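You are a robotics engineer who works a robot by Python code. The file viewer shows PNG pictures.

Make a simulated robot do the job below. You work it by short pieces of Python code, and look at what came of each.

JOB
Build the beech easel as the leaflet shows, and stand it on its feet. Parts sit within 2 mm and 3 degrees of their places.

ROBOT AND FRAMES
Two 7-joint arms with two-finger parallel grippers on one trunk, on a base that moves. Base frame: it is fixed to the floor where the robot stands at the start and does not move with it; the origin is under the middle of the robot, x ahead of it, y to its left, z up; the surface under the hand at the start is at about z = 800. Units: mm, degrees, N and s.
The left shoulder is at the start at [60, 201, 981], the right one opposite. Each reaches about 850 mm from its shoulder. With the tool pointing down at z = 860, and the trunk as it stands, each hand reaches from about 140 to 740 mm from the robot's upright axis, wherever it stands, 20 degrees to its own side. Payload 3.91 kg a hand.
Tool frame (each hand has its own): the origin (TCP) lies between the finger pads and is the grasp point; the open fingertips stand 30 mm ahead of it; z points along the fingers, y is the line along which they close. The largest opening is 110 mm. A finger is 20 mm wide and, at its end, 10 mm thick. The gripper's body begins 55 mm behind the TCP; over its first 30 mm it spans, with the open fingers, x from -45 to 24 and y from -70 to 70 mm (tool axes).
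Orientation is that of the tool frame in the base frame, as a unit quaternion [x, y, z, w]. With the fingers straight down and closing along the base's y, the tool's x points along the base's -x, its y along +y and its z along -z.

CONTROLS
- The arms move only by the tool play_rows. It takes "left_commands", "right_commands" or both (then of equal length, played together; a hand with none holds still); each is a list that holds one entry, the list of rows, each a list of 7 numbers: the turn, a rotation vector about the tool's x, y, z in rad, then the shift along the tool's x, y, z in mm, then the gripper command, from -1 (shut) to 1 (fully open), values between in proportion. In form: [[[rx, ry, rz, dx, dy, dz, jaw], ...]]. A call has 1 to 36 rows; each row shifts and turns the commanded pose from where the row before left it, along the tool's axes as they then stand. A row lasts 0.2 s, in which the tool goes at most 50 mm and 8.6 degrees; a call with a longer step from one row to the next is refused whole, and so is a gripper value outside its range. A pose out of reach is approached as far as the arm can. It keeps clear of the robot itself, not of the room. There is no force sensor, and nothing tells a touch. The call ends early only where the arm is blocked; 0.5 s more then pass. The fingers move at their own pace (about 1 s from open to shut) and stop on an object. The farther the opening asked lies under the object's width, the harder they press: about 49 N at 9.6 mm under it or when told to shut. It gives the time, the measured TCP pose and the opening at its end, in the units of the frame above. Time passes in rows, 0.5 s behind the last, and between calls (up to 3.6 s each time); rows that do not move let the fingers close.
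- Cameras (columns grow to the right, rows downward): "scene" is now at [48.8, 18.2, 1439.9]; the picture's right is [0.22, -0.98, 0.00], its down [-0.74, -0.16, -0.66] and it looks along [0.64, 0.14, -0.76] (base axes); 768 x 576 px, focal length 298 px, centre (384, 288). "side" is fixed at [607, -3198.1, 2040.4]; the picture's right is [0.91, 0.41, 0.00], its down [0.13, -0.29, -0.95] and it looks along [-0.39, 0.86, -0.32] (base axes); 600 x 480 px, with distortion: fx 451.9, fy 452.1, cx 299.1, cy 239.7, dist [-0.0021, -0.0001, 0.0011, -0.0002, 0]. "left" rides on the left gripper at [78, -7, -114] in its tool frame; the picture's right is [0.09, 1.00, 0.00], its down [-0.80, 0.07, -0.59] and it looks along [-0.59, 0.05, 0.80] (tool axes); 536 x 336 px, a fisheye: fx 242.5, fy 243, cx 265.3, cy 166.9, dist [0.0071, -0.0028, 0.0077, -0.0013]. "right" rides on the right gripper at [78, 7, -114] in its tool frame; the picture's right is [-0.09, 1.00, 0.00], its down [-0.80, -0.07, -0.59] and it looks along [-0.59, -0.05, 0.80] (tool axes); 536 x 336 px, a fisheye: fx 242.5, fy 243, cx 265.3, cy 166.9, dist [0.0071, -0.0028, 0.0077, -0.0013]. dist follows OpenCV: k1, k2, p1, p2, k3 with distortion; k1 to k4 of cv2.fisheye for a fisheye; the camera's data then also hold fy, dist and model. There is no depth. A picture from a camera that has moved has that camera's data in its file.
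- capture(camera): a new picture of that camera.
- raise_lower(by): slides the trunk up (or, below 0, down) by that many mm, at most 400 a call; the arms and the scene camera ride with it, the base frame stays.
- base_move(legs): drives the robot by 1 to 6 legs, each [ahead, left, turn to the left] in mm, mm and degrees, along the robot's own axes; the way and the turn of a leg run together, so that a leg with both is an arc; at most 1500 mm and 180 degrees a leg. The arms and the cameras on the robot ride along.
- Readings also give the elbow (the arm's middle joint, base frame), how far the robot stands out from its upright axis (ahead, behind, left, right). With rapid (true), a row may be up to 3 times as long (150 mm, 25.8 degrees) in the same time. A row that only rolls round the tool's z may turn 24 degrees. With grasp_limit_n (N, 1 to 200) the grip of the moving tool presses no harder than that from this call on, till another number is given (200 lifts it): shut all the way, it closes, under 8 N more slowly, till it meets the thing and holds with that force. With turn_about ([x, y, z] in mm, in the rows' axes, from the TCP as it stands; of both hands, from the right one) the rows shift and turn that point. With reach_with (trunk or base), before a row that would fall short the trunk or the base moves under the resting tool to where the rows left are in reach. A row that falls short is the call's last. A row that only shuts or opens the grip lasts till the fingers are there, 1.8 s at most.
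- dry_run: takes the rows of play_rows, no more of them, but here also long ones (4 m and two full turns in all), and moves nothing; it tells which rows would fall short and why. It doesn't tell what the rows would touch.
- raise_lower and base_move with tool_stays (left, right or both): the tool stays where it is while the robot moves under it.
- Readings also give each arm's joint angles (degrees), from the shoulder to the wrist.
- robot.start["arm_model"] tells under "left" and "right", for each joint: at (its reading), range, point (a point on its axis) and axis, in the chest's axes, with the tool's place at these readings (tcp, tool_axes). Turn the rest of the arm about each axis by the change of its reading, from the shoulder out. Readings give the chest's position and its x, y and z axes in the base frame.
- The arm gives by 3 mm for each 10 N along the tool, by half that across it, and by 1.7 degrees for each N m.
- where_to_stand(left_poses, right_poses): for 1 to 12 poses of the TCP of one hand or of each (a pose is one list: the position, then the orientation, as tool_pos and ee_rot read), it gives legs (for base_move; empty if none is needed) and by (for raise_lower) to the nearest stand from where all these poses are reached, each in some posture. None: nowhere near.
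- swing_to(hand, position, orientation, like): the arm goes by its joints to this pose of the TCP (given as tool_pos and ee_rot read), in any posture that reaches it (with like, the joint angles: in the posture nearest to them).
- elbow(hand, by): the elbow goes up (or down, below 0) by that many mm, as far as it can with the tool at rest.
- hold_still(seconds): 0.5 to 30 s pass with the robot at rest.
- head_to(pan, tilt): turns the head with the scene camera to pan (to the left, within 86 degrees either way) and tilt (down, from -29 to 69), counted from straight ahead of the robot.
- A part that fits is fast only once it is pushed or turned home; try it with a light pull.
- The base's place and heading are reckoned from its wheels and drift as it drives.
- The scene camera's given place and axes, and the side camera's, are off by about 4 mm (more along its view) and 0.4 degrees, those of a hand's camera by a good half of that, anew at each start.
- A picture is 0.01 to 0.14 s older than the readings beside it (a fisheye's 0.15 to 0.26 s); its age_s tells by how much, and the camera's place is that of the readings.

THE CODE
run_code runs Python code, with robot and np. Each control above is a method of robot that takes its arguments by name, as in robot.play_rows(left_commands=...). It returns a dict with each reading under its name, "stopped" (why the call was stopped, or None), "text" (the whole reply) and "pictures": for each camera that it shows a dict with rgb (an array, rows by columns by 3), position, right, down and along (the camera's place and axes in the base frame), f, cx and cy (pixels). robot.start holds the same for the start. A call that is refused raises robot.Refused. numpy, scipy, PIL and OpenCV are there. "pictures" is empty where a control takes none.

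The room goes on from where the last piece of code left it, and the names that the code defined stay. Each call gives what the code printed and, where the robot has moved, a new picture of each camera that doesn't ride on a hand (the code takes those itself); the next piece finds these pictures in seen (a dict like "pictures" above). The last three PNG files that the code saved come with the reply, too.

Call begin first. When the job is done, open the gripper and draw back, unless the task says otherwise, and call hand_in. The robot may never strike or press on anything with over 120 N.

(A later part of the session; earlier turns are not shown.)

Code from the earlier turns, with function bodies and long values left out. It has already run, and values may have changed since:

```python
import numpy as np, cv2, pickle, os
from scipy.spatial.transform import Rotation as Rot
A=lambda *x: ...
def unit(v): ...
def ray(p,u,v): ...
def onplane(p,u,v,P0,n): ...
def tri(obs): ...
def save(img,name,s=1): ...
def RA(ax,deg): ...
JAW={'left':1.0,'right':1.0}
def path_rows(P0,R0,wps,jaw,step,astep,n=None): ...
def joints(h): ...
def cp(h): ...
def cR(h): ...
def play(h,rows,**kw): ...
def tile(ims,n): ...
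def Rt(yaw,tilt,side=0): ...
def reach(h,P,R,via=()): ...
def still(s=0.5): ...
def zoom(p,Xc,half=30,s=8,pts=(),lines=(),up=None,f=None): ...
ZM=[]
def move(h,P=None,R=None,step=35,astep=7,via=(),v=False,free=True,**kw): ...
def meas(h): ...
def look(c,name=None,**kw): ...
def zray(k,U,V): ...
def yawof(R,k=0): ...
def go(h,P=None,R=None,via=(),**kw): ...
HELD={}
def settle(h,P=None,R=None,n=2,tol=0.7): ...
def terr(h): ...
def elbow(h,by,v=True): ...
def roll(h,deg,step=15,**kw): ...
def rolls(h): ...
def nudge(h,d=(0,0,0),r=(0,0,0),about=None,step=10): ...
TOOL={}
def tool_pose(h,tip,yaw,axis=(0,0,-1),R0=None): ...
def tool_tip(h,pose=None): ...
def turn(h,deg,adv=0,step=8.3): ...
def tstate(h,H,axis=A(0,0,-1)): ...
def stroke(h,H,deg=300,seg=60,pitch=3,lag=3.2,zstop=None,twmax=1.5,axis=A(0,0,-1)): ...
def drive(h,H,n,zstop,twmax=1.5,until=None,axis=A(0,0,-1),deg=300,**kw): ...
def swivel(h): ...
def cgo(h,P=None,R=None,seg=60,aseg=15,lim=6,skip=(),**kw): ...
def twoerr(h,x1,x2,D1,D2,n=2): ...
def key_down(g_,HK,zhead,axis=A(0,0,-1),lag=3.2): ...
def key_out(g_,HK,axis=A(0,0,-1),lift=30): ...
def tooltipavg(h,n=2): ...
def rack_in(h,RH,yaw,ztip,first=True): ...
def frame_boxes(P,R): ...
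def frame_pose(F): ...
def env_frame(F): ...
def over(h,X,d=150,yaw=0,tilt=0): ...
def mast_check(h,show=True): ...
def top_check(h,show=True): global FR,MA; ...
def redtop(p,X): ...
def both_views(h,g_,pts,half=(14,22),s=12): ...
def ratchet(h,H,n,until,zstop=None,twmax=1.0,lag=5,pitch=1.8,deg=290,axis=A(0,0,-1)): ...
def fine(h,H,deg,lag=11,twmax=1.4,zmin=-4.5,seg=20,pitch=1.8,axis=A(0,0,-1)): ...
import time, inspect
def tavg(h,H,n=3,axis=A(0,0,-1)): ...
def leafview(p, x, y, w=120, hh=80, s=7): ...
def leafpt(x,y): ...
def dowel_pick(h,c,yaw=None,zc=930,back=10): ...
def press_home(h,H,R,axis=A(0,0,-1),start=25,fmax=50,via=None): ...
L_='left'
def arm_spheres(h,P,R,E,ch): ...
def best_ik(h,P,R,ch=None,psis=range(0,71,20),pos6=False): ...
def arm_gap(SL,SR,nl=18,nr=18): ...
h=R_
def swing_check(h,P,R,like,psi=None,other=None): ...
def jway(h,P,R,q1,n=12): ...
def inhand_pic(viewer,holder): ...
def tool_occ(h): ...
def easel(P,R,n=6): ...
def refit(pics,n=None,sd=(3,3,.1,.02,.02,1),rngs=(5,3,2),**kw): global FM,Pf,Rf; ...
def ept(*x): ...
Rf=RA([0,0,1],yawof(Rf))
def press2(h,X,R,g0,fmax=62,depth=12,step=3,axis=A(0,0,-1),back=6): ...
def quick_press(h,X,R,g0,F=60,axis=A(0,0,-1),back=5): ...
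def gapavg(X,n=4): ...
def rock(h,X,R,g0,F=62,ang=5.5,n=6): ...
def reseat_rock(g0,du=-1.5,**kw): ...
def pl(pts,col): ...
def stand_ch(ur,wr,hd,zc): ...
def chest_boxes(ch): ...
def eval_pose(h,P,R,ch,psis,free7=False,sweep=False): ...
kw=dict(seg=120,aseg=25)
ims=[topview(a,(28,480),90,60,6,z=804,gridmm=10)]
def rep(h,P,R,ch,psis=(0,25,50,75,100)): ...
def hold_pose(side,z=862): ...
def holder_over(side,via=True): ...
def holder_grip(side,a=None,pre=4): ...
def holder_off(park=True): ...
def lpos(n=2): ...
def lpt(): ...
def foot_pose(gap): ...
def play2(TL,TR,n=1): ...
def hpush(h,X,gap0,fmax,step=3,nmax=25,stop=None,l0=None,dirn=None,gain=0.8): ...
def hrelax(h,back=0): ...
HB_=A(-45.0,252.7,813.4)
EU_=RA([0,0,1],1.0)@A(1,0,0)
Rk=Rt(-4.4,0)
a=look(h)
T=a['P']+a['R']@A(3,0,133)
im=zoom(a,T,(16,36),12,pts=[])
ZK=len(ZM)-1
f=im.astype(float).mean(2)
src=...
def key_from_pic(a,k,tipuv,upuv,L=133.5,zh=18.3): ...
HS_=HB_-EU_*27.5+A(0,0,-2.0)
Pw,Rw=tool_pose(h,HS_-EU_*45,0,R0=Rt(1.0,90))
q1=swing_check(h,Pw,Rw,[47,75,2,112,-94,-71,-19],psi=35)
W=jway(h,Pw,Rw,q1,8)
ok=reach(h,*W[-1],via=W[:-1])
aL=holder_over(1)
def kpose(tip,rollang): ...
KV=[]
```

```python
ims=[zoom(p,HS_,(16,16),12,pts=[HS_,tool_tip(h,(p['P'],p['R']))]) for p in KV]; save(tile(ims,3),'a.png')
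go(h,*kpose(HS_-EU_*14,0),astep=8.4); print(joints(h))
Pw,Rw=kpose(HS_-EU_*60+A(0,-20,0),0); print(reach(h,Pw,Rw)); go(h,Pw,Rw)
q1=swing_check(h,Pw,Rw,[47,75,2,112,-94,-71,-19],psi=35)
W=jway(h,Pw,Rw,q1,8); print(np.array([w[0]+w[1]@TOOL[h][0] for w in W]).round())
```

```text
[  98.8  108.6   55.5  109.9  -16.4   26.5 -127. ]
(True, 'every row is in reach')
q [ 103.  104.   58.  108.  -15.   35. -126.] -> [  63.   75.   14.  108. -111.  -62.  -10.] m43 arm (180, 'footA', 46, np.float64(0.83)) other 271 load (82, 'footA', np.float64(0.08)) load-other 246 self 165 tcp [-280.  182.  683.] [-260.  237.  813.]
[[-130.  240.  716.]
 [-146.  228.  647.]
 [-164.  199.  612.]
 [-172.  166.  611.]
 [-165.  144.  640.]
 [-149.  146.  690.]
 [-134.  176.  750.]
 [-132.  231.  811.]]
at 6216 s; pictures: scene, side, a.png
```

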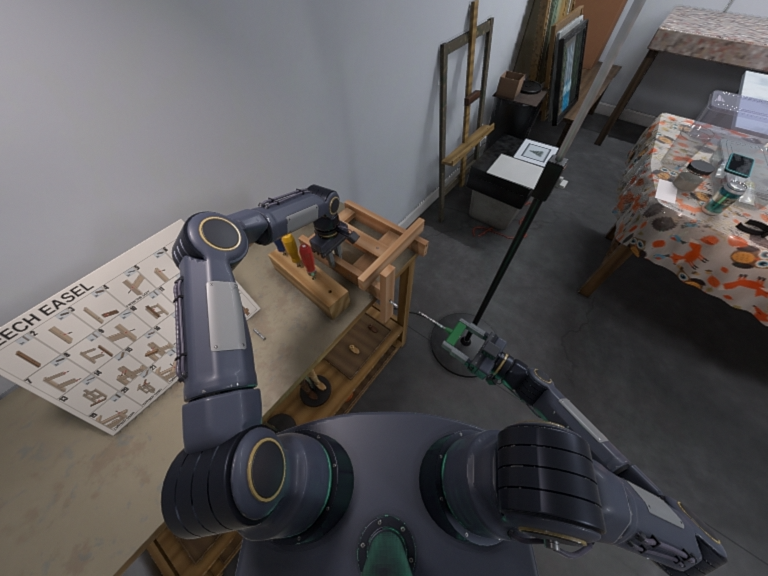

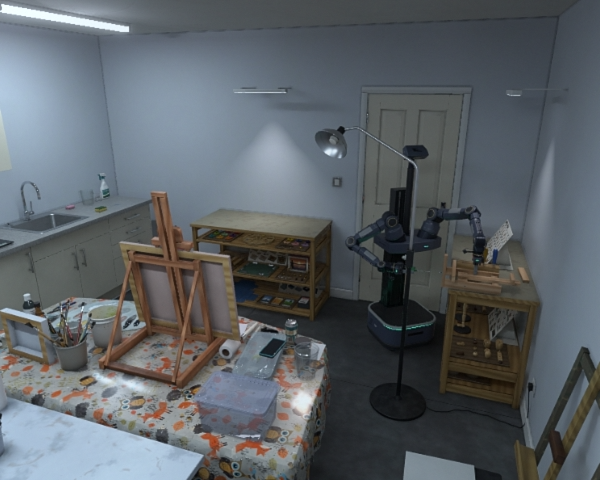

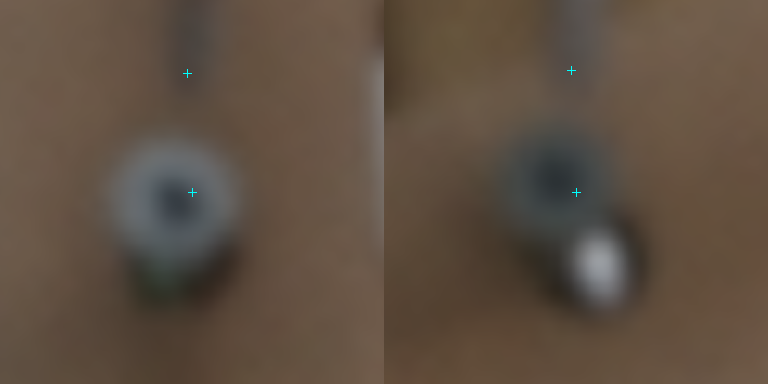

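```python
k=len(ZM)-2
obs=[zray(k,174,199),zray(k+1,172,178)]; print(tri(obs))
for o in obs: print(onplane(*o,HS_,EU_))
roll(h,150,step=22); print(joints(h),swivel(h))
for i in range(3):
    if swivel(h)<48: break
    elbow(h,70); print(joints(h),swivel(h))
print(rolls(h))
```

```text
(array([-73.96, 253.71, 810.37]), [array([-0.1, -0.1]), array([-0.1,  0.1])])
[-72.52 253.76 810.91]
[-72.53 254.02 810.39]
[ 83.6  83.8  35.6 107.6  43.3  43.1 -23.1] 62.9157509551284
right elbow [-613.11  178.79 1082.4 ]
[ 62.   74.3  12.1 107.7  70.4  64.3 -40.2] 32.98560615202423
[]
at 6220 s; pictures: scene, side
```

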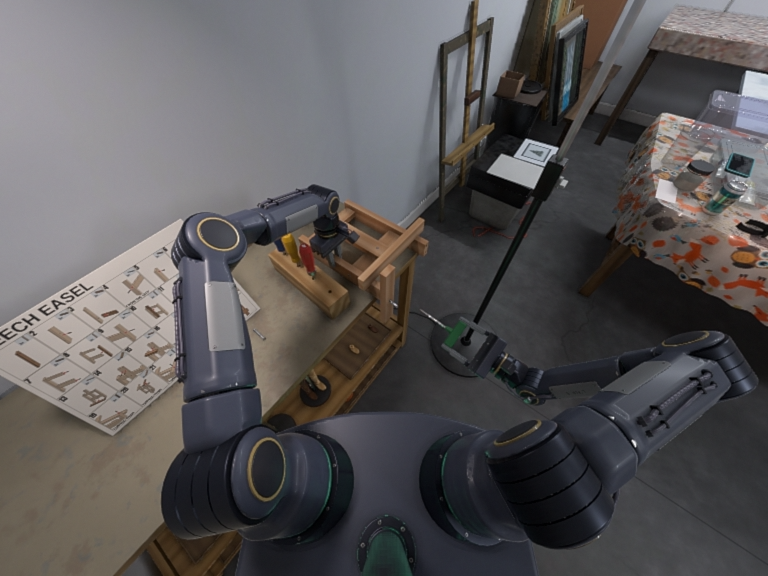

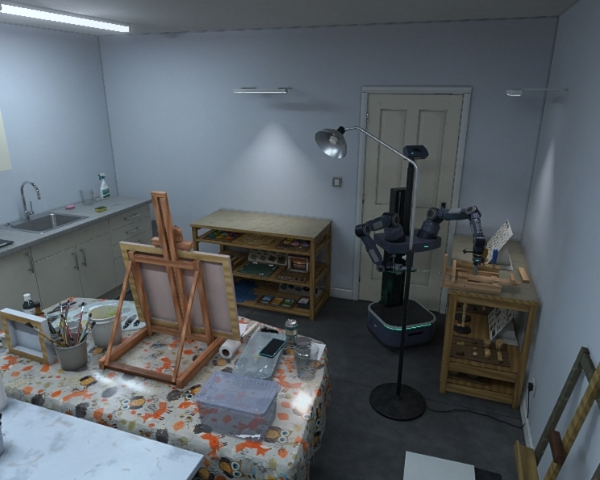

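```python
HS_=A(-73.0,253.8,810.6); HK=A(-45.0,253.5,813.2)
go(h,*kpose(HS_-EU_*20,45),astep=8.4); print(joints(h),swivel(h))
rows=[[0,0,float(np.radians(15)),0,0,0,JAW[h]]]*20; print(robot.dry_run(right_commands=[rows])['text'])
go(h,*kpose(HS_-EU_*4,45),step=6); settle(h,n=1)
key_down(h,HS_,0,axis=EU_,lag=2.8)
log=[]
for i in range(5):
    turn(h,15); z,l,tw=tstate(h,HK,EU_); log.append('%.1f/%.1f/%.1f'%(z,l,tw))
print(log,tool_tip(h)-HK)
a=look(h,free=False); save(zoom(a,tool_tip(h),(16,16),12,pts=[tool_tip(h,(a['P'],a['R']))]),'a.png')
```

```text
[  71.7   82.1   27.2  111.4   65.7   45.  -147.5] 58.1609926769146
every row is in reach
lat [ 0.01 -0.53 -0.8 ] gap 1.6
(-1.7086753109552246, 0.40866411299714284, -0.07884693551264163)
['26.2/0.3/-0.0', '26.8/0.9/-0.0', '26.9/1.1/0.2', '26.3/0.4/-0.0', '26.0/0.2/-0.0'] [-26.04   0.54  -1.53]
at 6236 s; pictures: scene, side, a.png
```

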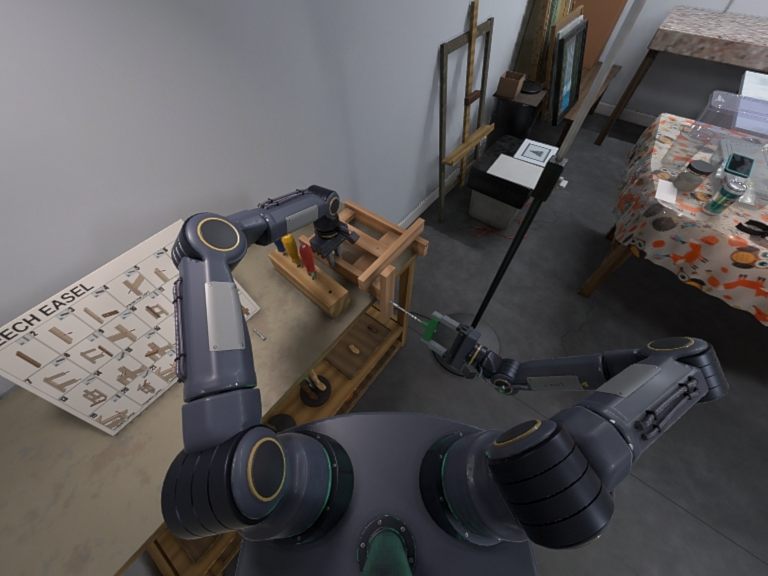

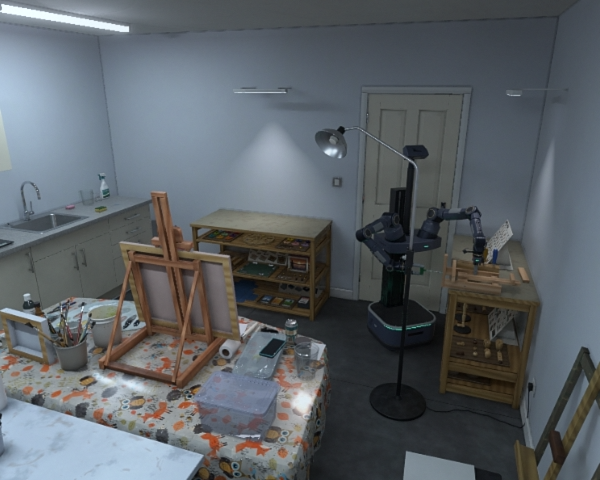

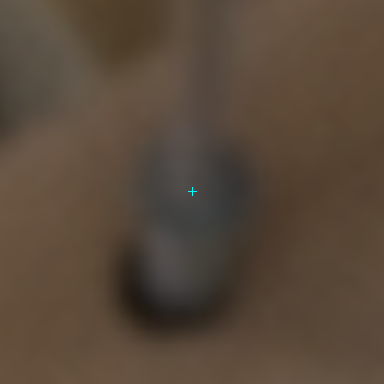

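```python
for i in range(5):
    z,l,tw=tstate(h,HK,EU_)
    if l>2.4: break
    nudge(h,EU_*2,step=2)
print(tstate(h,HK,EU_))
t=tooltipavg(h)-HK; lat=t-EU_*(t@EU_); print(lat); nudge(h,-lat*0.8,step=2)
d,tq=stroke(h,HK,225,seg=45,axis=EU_,twmax=2.1); print(joints(h),tool_tip(h)-HK,terr(L_))
a=look(h,free=False); save(zoom(a,tool_tip(h),(16,16),12,pts=[tool_tip(h,(a['P'],a['R']))]),'a.png')
```

```text
(25.019938939948375, 3.1459416977927974, 0.08690724984853135)
[-0.02  1.3  -2.35]
   24.2/0.0 24.2/-0.0 22.9/0.3 23.8/0.2 22.9/0.2 lag 3.1
[ 49.7  78.7   9.7 109.3  84.9  65.8 145. ] [-22.91  -0.18  -1.43] (array([0.48, 0.45, 3.85]), array([-0.35,  0.28, -0.22]))
at 6251 s; pictures: scene, side, a.png
```

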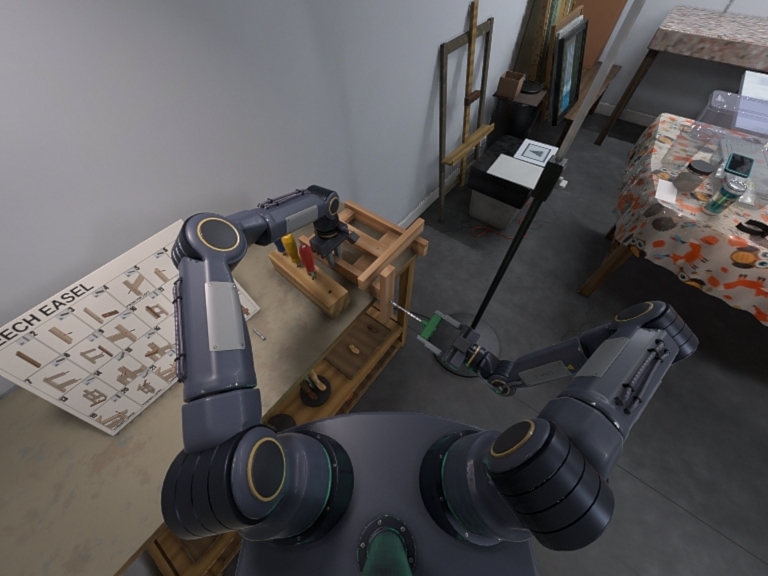

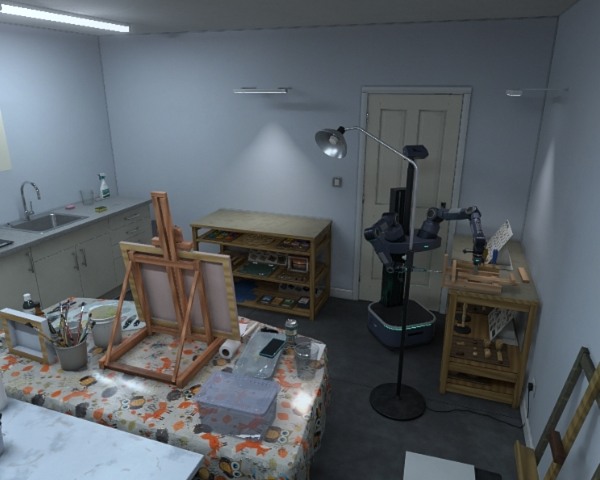

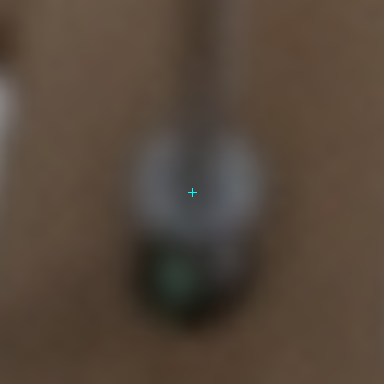

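```python
HK=A(-45.0,253.6,812.6); t0=time.time()
print(drive(h,HK,3,zstop=-3,twmax=2.1,axis=EU_,seg=75)); print(joints(h),tool_tip(h)-HK,terr(L_),time.time()-t0)
```

```text
reseat 22.9 -> 22.8 lag 3.1 [-0.   1.3 -0.5] 
   22.1/-0.0 21.0/0.1 20.1/0.3 19.4/0.0 lag 2.8
reseat 19.4 -> 19.9 lag 3.6 [-0.   1.3  0.9] 
   18.8/0.1 18.1/0.2 17.7/0.2 17.6/0.2 lag 3.8
reseat 17.6 -> 16.7 lag 2.3 [-0.   1.4 -0.2] 
   16.2/0.3 16.2/0.3 15.6/0.4 13.9/0.4 lag 2.3
None
[ 51.8  78.4  13.9 110.2  84.   61.4 145.1] [-13.88  -0.29   0.7 ] (array([ 1.73, -0.84,  4.5 ]), array([-0.39,  0.22, -0.14])) 445.51406502723694
at 6327 s; pictures: scene, side
```

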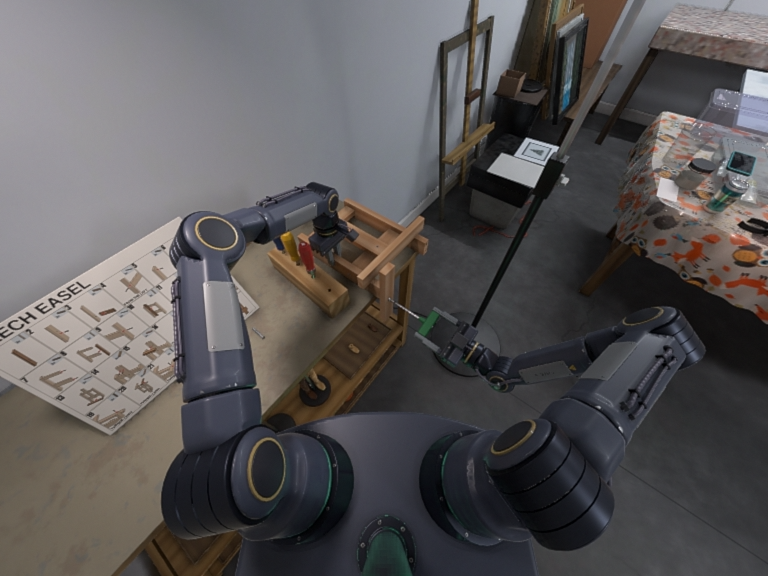

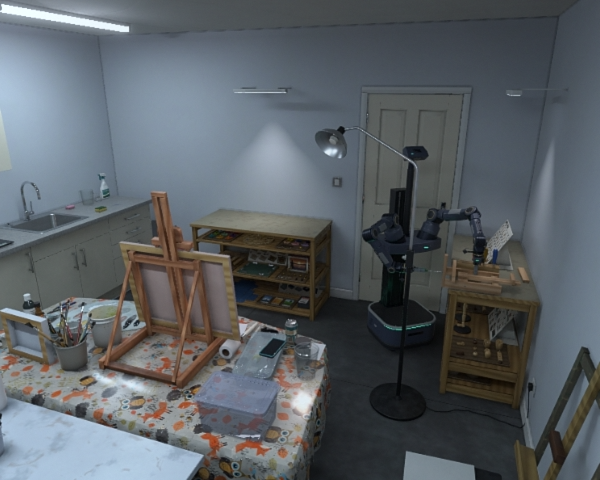

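```python
src=r'''
def reseat(h,H,back=300,lift=7,lag=3.2,axis=A(0,0,-1)):
    z0,l0,tw=tstate(h,H,axis); t,ax=TOOL[h]; J=JAW[h]; P,R=cp(h),cR(h); tip=P+R@t; un=max(tw,0)+0.4
    def about(R,tip,deg): R2=R@Rot.from_rotvec(ax*np.radians(deg)).as_matrix(); return tip-R2@t,R2
    P1,R1=about(R,tip,-un); rows=path_rows(P,R,[(P1,R1)],J,10,8); tip2=tip-axis*(l0+lift); P2=tip2-R1@t
    rows+=path_rows(P1,R1,[(P2,R1)],J,6,8)+[[0,0,0,0,0,0,J]]
    n=int(np.ceil((back-un)/23)); rows+=[[0,0,float(-np.radians((back-un)/n)),0,0,0,J]]*n
    R3=R1@RA([0,0,1],-(back-un)); P4,R4=about(R,tip2,-back); rows+=path_rows(P2,R3,[(P4,R4)],J,10,8)
    r=play(h,rows)
    if r['stopped']: raise RuntimeError('reseat stopped')
    still(); t_=tool_tip(h); off=(t_-H)-axis*((t_-H)@axis); c=-off*0.6 if np.linalg.norm(off)>1.0 else off*0
    P5=cp(h)+c+axis*(lift-3.5); rows=path_rows(cp(h),cR(h),[(cp(h)+c,cR(h)),(P5,cR(h))],J,4,4)+path_rows(P5,cR(h),[(P5+axis*(3.5+lag),cR(h))],J,2.5,4)
    play(h,rows); still(); z2,l2,_=tstate(h,H,axis); return z0,z2,l2,off
'''
open('h41.py','w').write(src); exec(compile(src,'h41.py','exec'))
HK=HK+A(1.0,-0.2,0.3); t0=time.time()
print(drive(h,HK,4,zstop=-3,twmax=2.1,axis=EU_,seg=100,until=3)); print(joints(h),tool_tip(h)-HK,terr(L_),time.time()-t0)
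```

```text
reseat 14.9 -> 15.2 lag 3.6 [-0.   1.2  0.4] 
   14.3/0.4 12.8/0.3 12.4/0.6 lag 3.3
reseat 12.4 -> 11.7 lag 2.6 [-0.   1.6 -2.4] 
   11.0/0.5 10.2/0.6 8.7/0.4 lag 2.5
reseat 8.7 -> 8.8 lag 3.2 [-0.   0.3  1.3] 
   7.2/0.6 6.6/0.8 5.1/0.8 lag 2.4
reseat 5.1 -> 5.3 lag 3.3 [-0.   0.1  0.2] 
   4.0/0.5 3.2/0.7 2.1/0.8 lag 2.8
None
[ 51.1  79.5  15.7 109.1  84.5  59.6 145. ] [-2.12  0.97 -0.84] (array([ 5.3 , -0.22,  3.82]), array([-0.36, -0.06, -0.03])) 515.0989074707031
at 6394 s; pictures: scene, side
```

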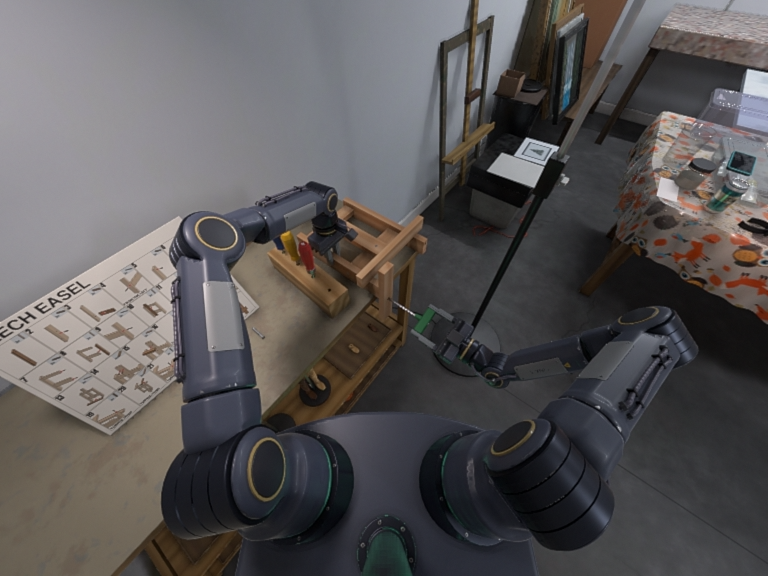

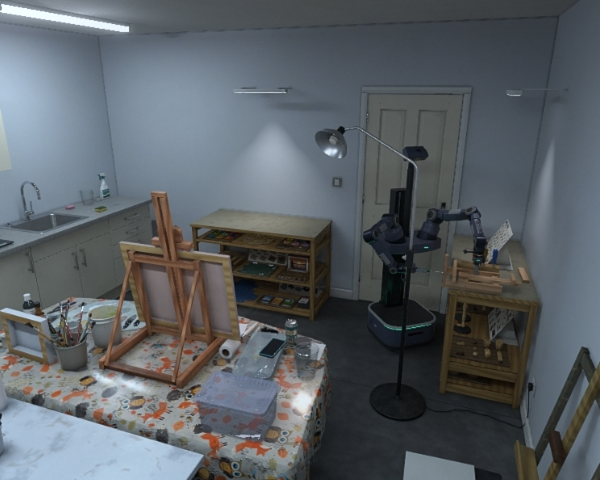

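```python
HK=HK+A(3.7,0.2,0); lref=lpos(2); HK0=HK.copy(); t0=time.time()
for k in range(3):
    r=drive(h,HK,1,zstop=-3,twmax=2.1,axis=EU_,seg=100); HK=HK0+EU_*((lpos(1)-lref)@EU_); print('true z %.1f'%tstate(h,HK,EU_)[0])
    if r is not None: break
a=look(h,free=False); save(zoom(a,tool_tip(h),(16,16),12,pts=[tool_tip(h,(a['P'],a['R']))]),'a.png'); print(time.time()-t0)
```

```text
reseat 5.8 -> 6.2 lag 3.6 [-0.   0.2 -0.1] 
   4.8/0.7 3.3/0.7 1.7/0.6 lag 1.9
true z 1.5
reseat 1.5 -> 2.2 lag 3.8 [ 0.  -0.3  0.9] 
   1.7/0.2 0.2/0.2 0.0/0.9 lag 3.7
true z 3.3
reseat 3.3 -> 5.3 lag 5.2 [ 0.  -0.2  0.5] search True
   4.1/0.4 3.3/0.2 1.2/1.0 lag 2.4
true z 1.3
423.8467891216278
at 6449 s; pictures: scene, side, a.png
```

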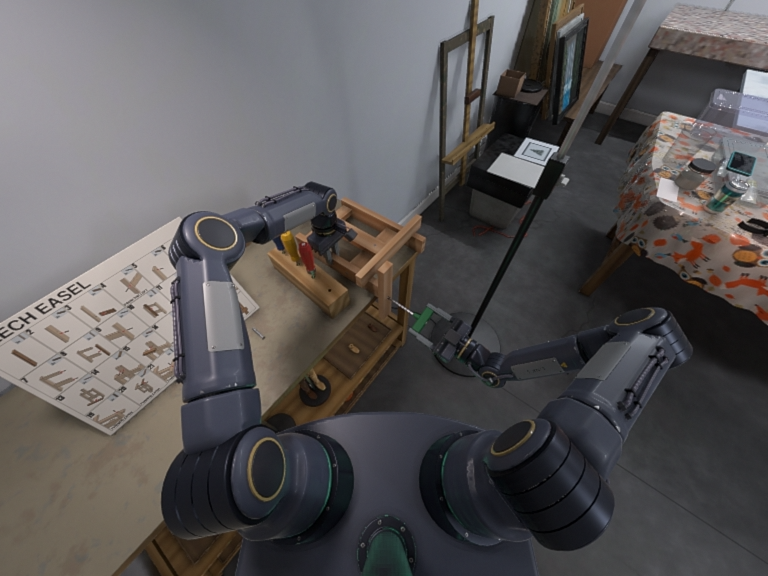

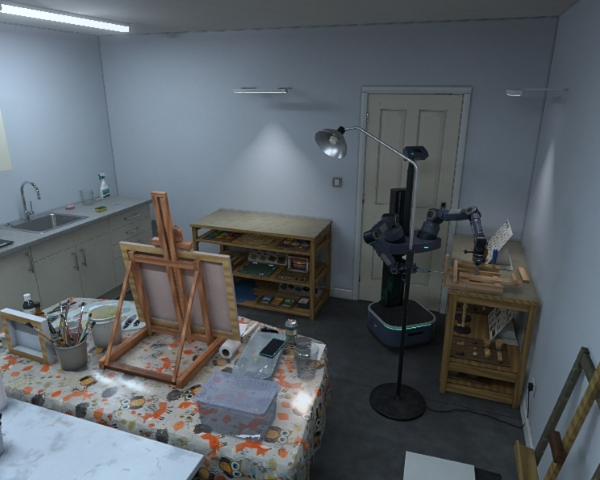

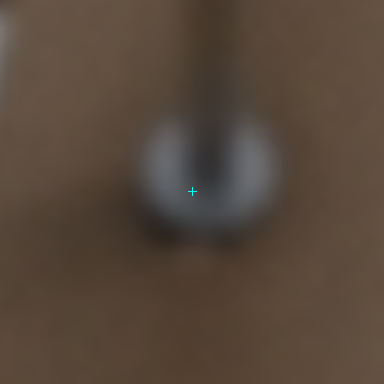

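```python
p,u,v=zray(len(ZM)-1,208,184); t=a['R'].T@(onplane(p,u,v,a['P']+a['R'][:,2]*133.5,a['R'][:,2])-a['P']); print(TOOL[h],t)
TOOL[h]=[t,unit(t-A(0,0,18.3))]
tt=tooltipavg(h); print(tt-HK); HK=HK+(tt-HK-EU_*((tt-HK)@EU_))*0.7; HK0=HK.copy(); lref=lpos(2)
r=drive(h,HK,1,zstop=-3,twmax=2.1,axis=EU_,seg=60); HK=HK0+EU_*((lpos(2)-lref)@EU_); print('true z %.1f'%tstate(h,HK,EU_)[0],terr(L_)[0])
a=look(h,free=False); save(zoom(a,tool_tip(h),(16,16),12,pts=[tool_tip(h,(a['P'],a['R']))]),'a.png')
```

```text
[array([  2.09,   2.64, 133.5 ]), array([0.02, 0.02, 1.  ])] [  1.51   1.25 133.5 ]
[-1.3  -2.37 -0.93]
reseat 1.3 -> 3.9 lag 5.7 [ 0.  -0.8  0.2] search False
   3.3/0.1 3.5/0.2 3.0/0.3 1.4/0.3 1.0/0.9 lag 3.4
true z 1.1 [8.56 0.3  3.92]
at 6483 s; pictures: scene, side, a.png
```

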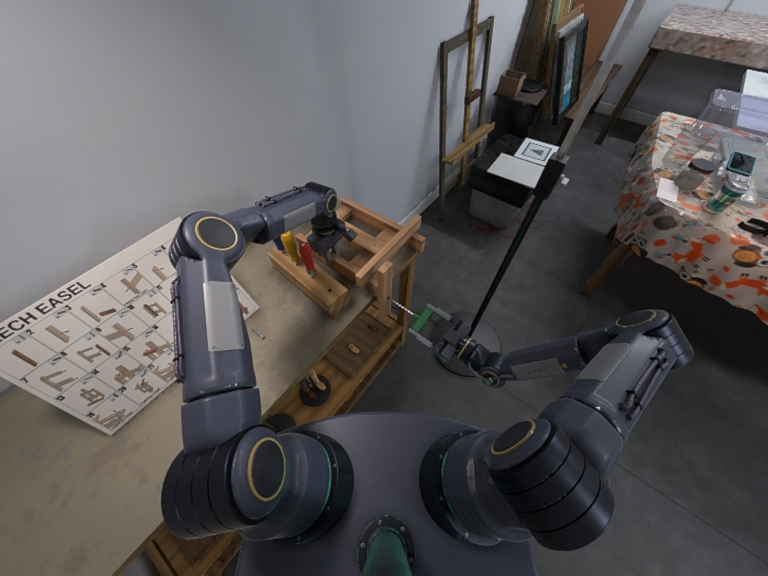

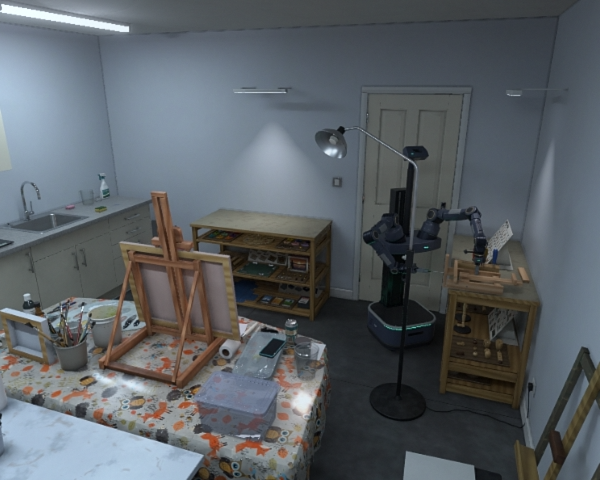

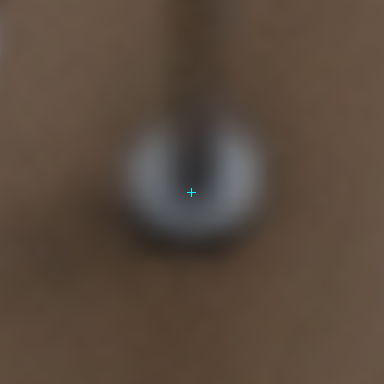

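```python
print(tool_tip(h)-HK)
print(reseat(h,HK,axis=EU_,lag=1.0))
b=look(h,free=False); T=tool_tip(h,(b['P'],b['R'])); print(T-HK, b['R'].round(2))
save(tile([zoom(b,T,(14,14),16,pts=[T]),zoom(b,T,(14,14),16)],2),'a.png')
```

```text
[-1.08 -0.76  0.65]
(1.0905901773434223, 5.808225552483967, 5.715933695023029, array([ 0.  , -0.25,  0.31]))
[-5.69 -0.57  0.73] [[ 0.02 -0.01  1.  ]
 [ 0.73  0.69 -0.01]
 [-0.69  0.73  0.02]]
at 6489 s; pictures: scene, side, a.png
```

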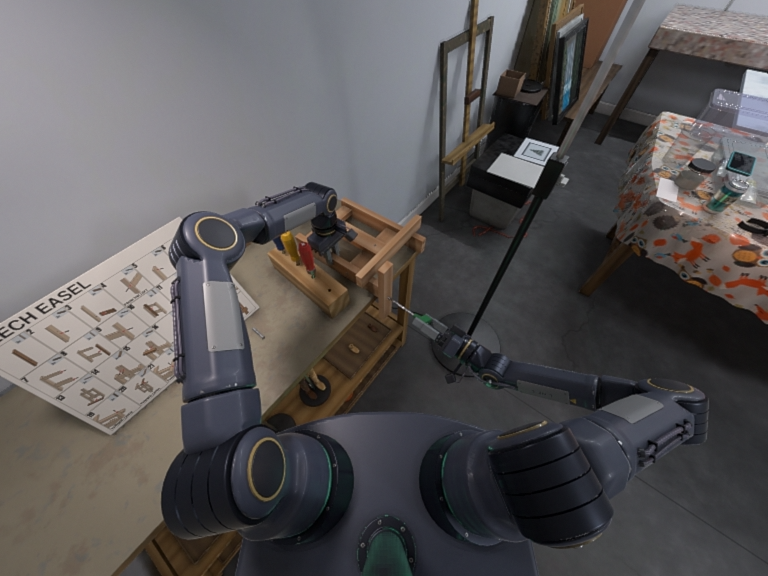

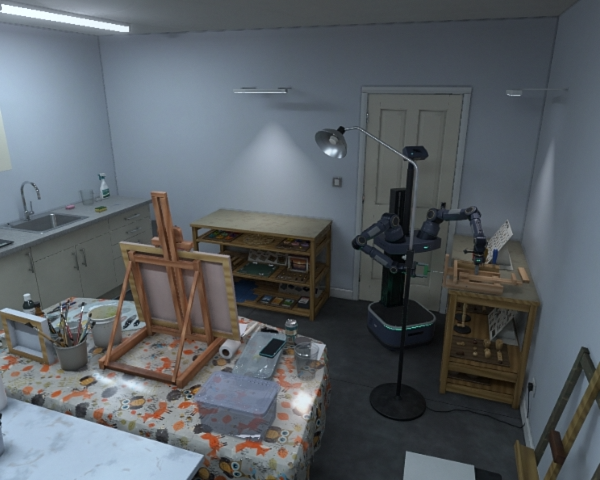

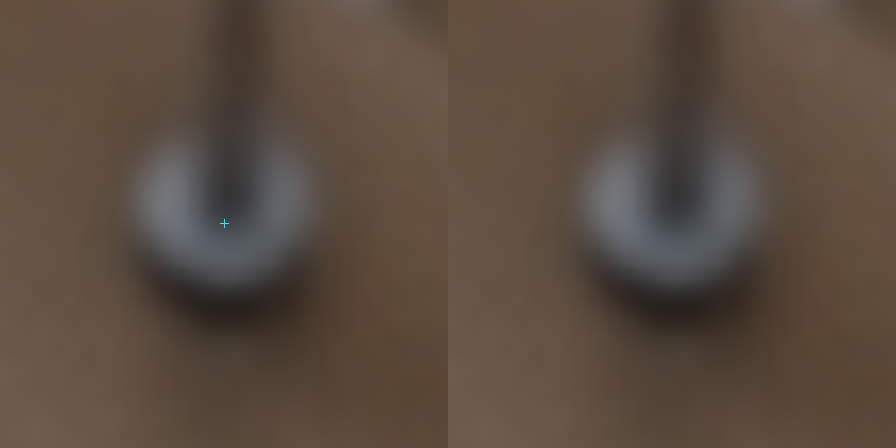

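```python
k=len(ZM)-1; pl=lambda U,V: onplane(*zray(k,U,V),b['P']+b['R'][:,2]*133.5,b['R'][:,2])
t=b['R'].T@(pl(230,192)-b['P']); S_=pl(224,204); print(t,S_-HK)
TOOL[h]=[t,unit(t-A(0,0,18.3))]; d=S_-HK; HK=HK+d-EU_*(d@EU_)
nudge(h,-EU_*8,step=4)
P,R=tool_pose(h,HK-EU_*8,0,R0=RA(EU_,45)@Rt(1.0,90)); go(h,P,R,free=False,step=4)
key_down(h,HK,5.0,axis=EU_,lag=7)
HK0=HK.copy(); lref=lpos(2)
d,tq=stroke(h,HK,90,seg=30,zstop=-3,twmax=2.1,axis=EU_); print(tool_tip(h)-HK)
```

```text
[ -0.55   0.7  133.5 ] [-5.72 -1.59  1.54]
lat [ 0.   -0.06  0.57] gap 2.0
(6.373106352052106, 5.647934018622266, -1.565905930878303)
   6.2/0.4 4.8/0.1 4.5/0.1 lag 3.4
[-4.55  1.87 -1.15]
at 6503 s; pictures: scene, side
```

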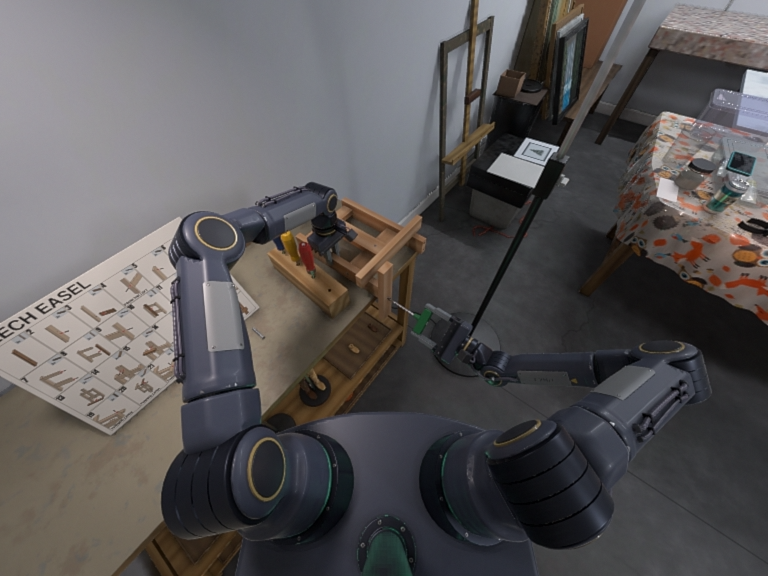

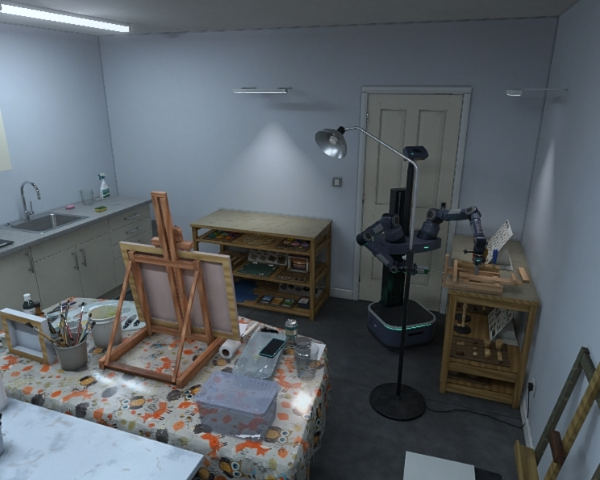

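```python
b=look(h,free=False); T=tool_tip(h,(b['P'],b['R'])); im1=zoom(b,T,(14,14),14,pts=[T]); print(T-HK,terr(h),terr(L_)[0])
nudge(h,-EU_*6.5,step=4); c=look(h,free=False); T=tool_tip(h,(c['P'],c['R'])); im2=zoom(c,T,(14,14),14,pts=[T]); print(T-HK,terr(h),terr(L_)[0])
nudge(h,-EU_*6-cR(h)[:,0]*5,step=4); e=look(h,free=False); T=tool_tip(h,(e['P'],e['R'])); im3=zoom(e,T,(14,14),14,pts=[T]); print(T-HK)
save(tile([im1,im2,im3],3),'a.png')
```

```text
[-4.55  1.87 -1.2 ] (array([-3.43,  2.48, -1.9 ]), array([-0.12, -0.2 , -0.37])) [7.59 1.66 4.47]
[-6.39  2.1  -1.61] (array([ 1.22,  3.1 , -1.86]), array([-0.11, -0.01, -0.49])) [7.19 1.72 4.47]
[-9.16 -0.1  -1.33]
at 6507 s; pictures: scene, side, a.png
```

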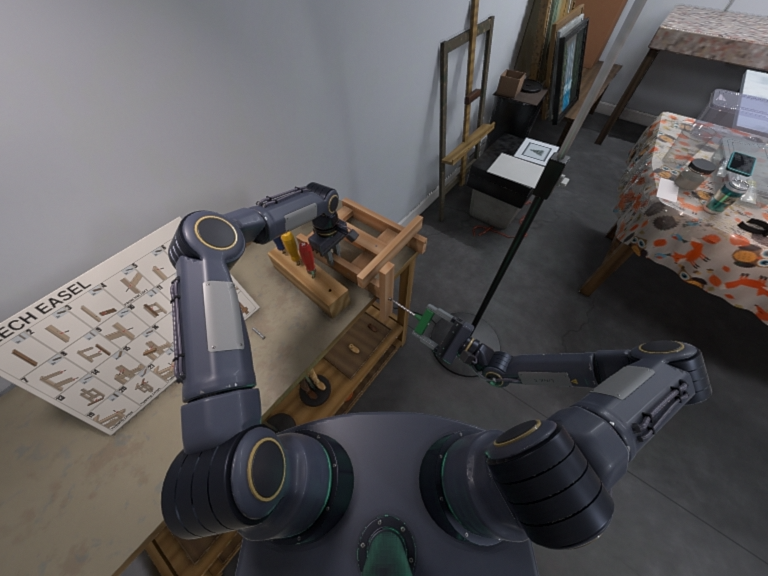

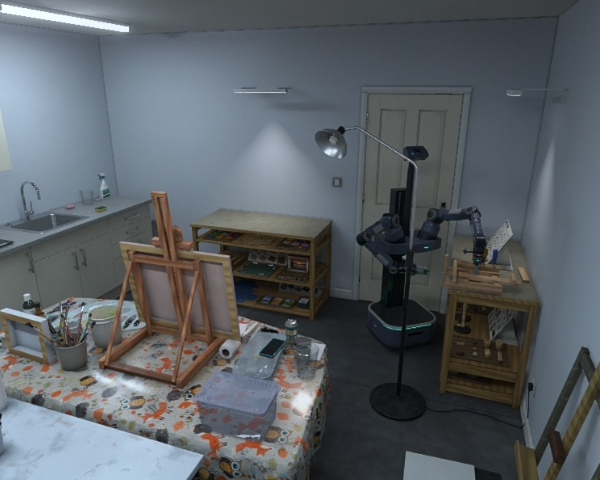

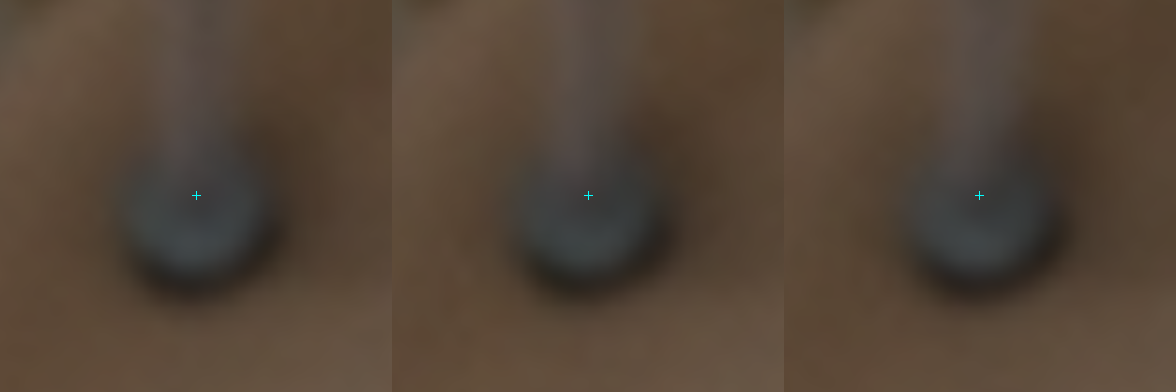

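```python
print(terr(h),terr(L_)[0])
# back to where the socket really is, with no side load
P,R=meas(h); go(h,cp(h)+cR(h)[:,0]*5+EU_*6+A(0,3.0,-1.9),free=False,step=3); still(); print(terr(h),tool_tip(h)-HK,terr(L_)[0])
for i in range(3):
    e,er=terr(h); lat=e-EU_*(e@EU_); nudge(h,lat*0.8-EU_*4,step=4); print(terr(h)[0],tool_tip(h)-HK,terr(L_)[0])
e=look(h,free=False); T=tool_tip(h,(e['P'],e['R'])); save(zoom(e,T,(16,16),14,pts=[T]),'a.png')
```

```text
(array([ 4.4 ,  3.5 , -0.31]), array([-0.05, -0.98, -0.04])) [3.67 1.8  4.26]
(array([-0.96, -0.13, -1.72]), array([ 0.08, -0.62, -1.2 ])) [-8.57  0.22 -1.94] [3.67 1.8  4.25]
[ 3.14  1.07 -0.64] [-8.49  0.8  -1.44] [3.71 1.83 4.25]
[ 3.01  4.01 -2.31] [-12.64   7.89  -6.29] [3.66 1.82 4.24]
[ 3.6   3.95 -2.13] [-16.1   11.06  -7.91] [3.6  1.83 4.24]
at 6513 s; pictures: scene, side, a.png
```

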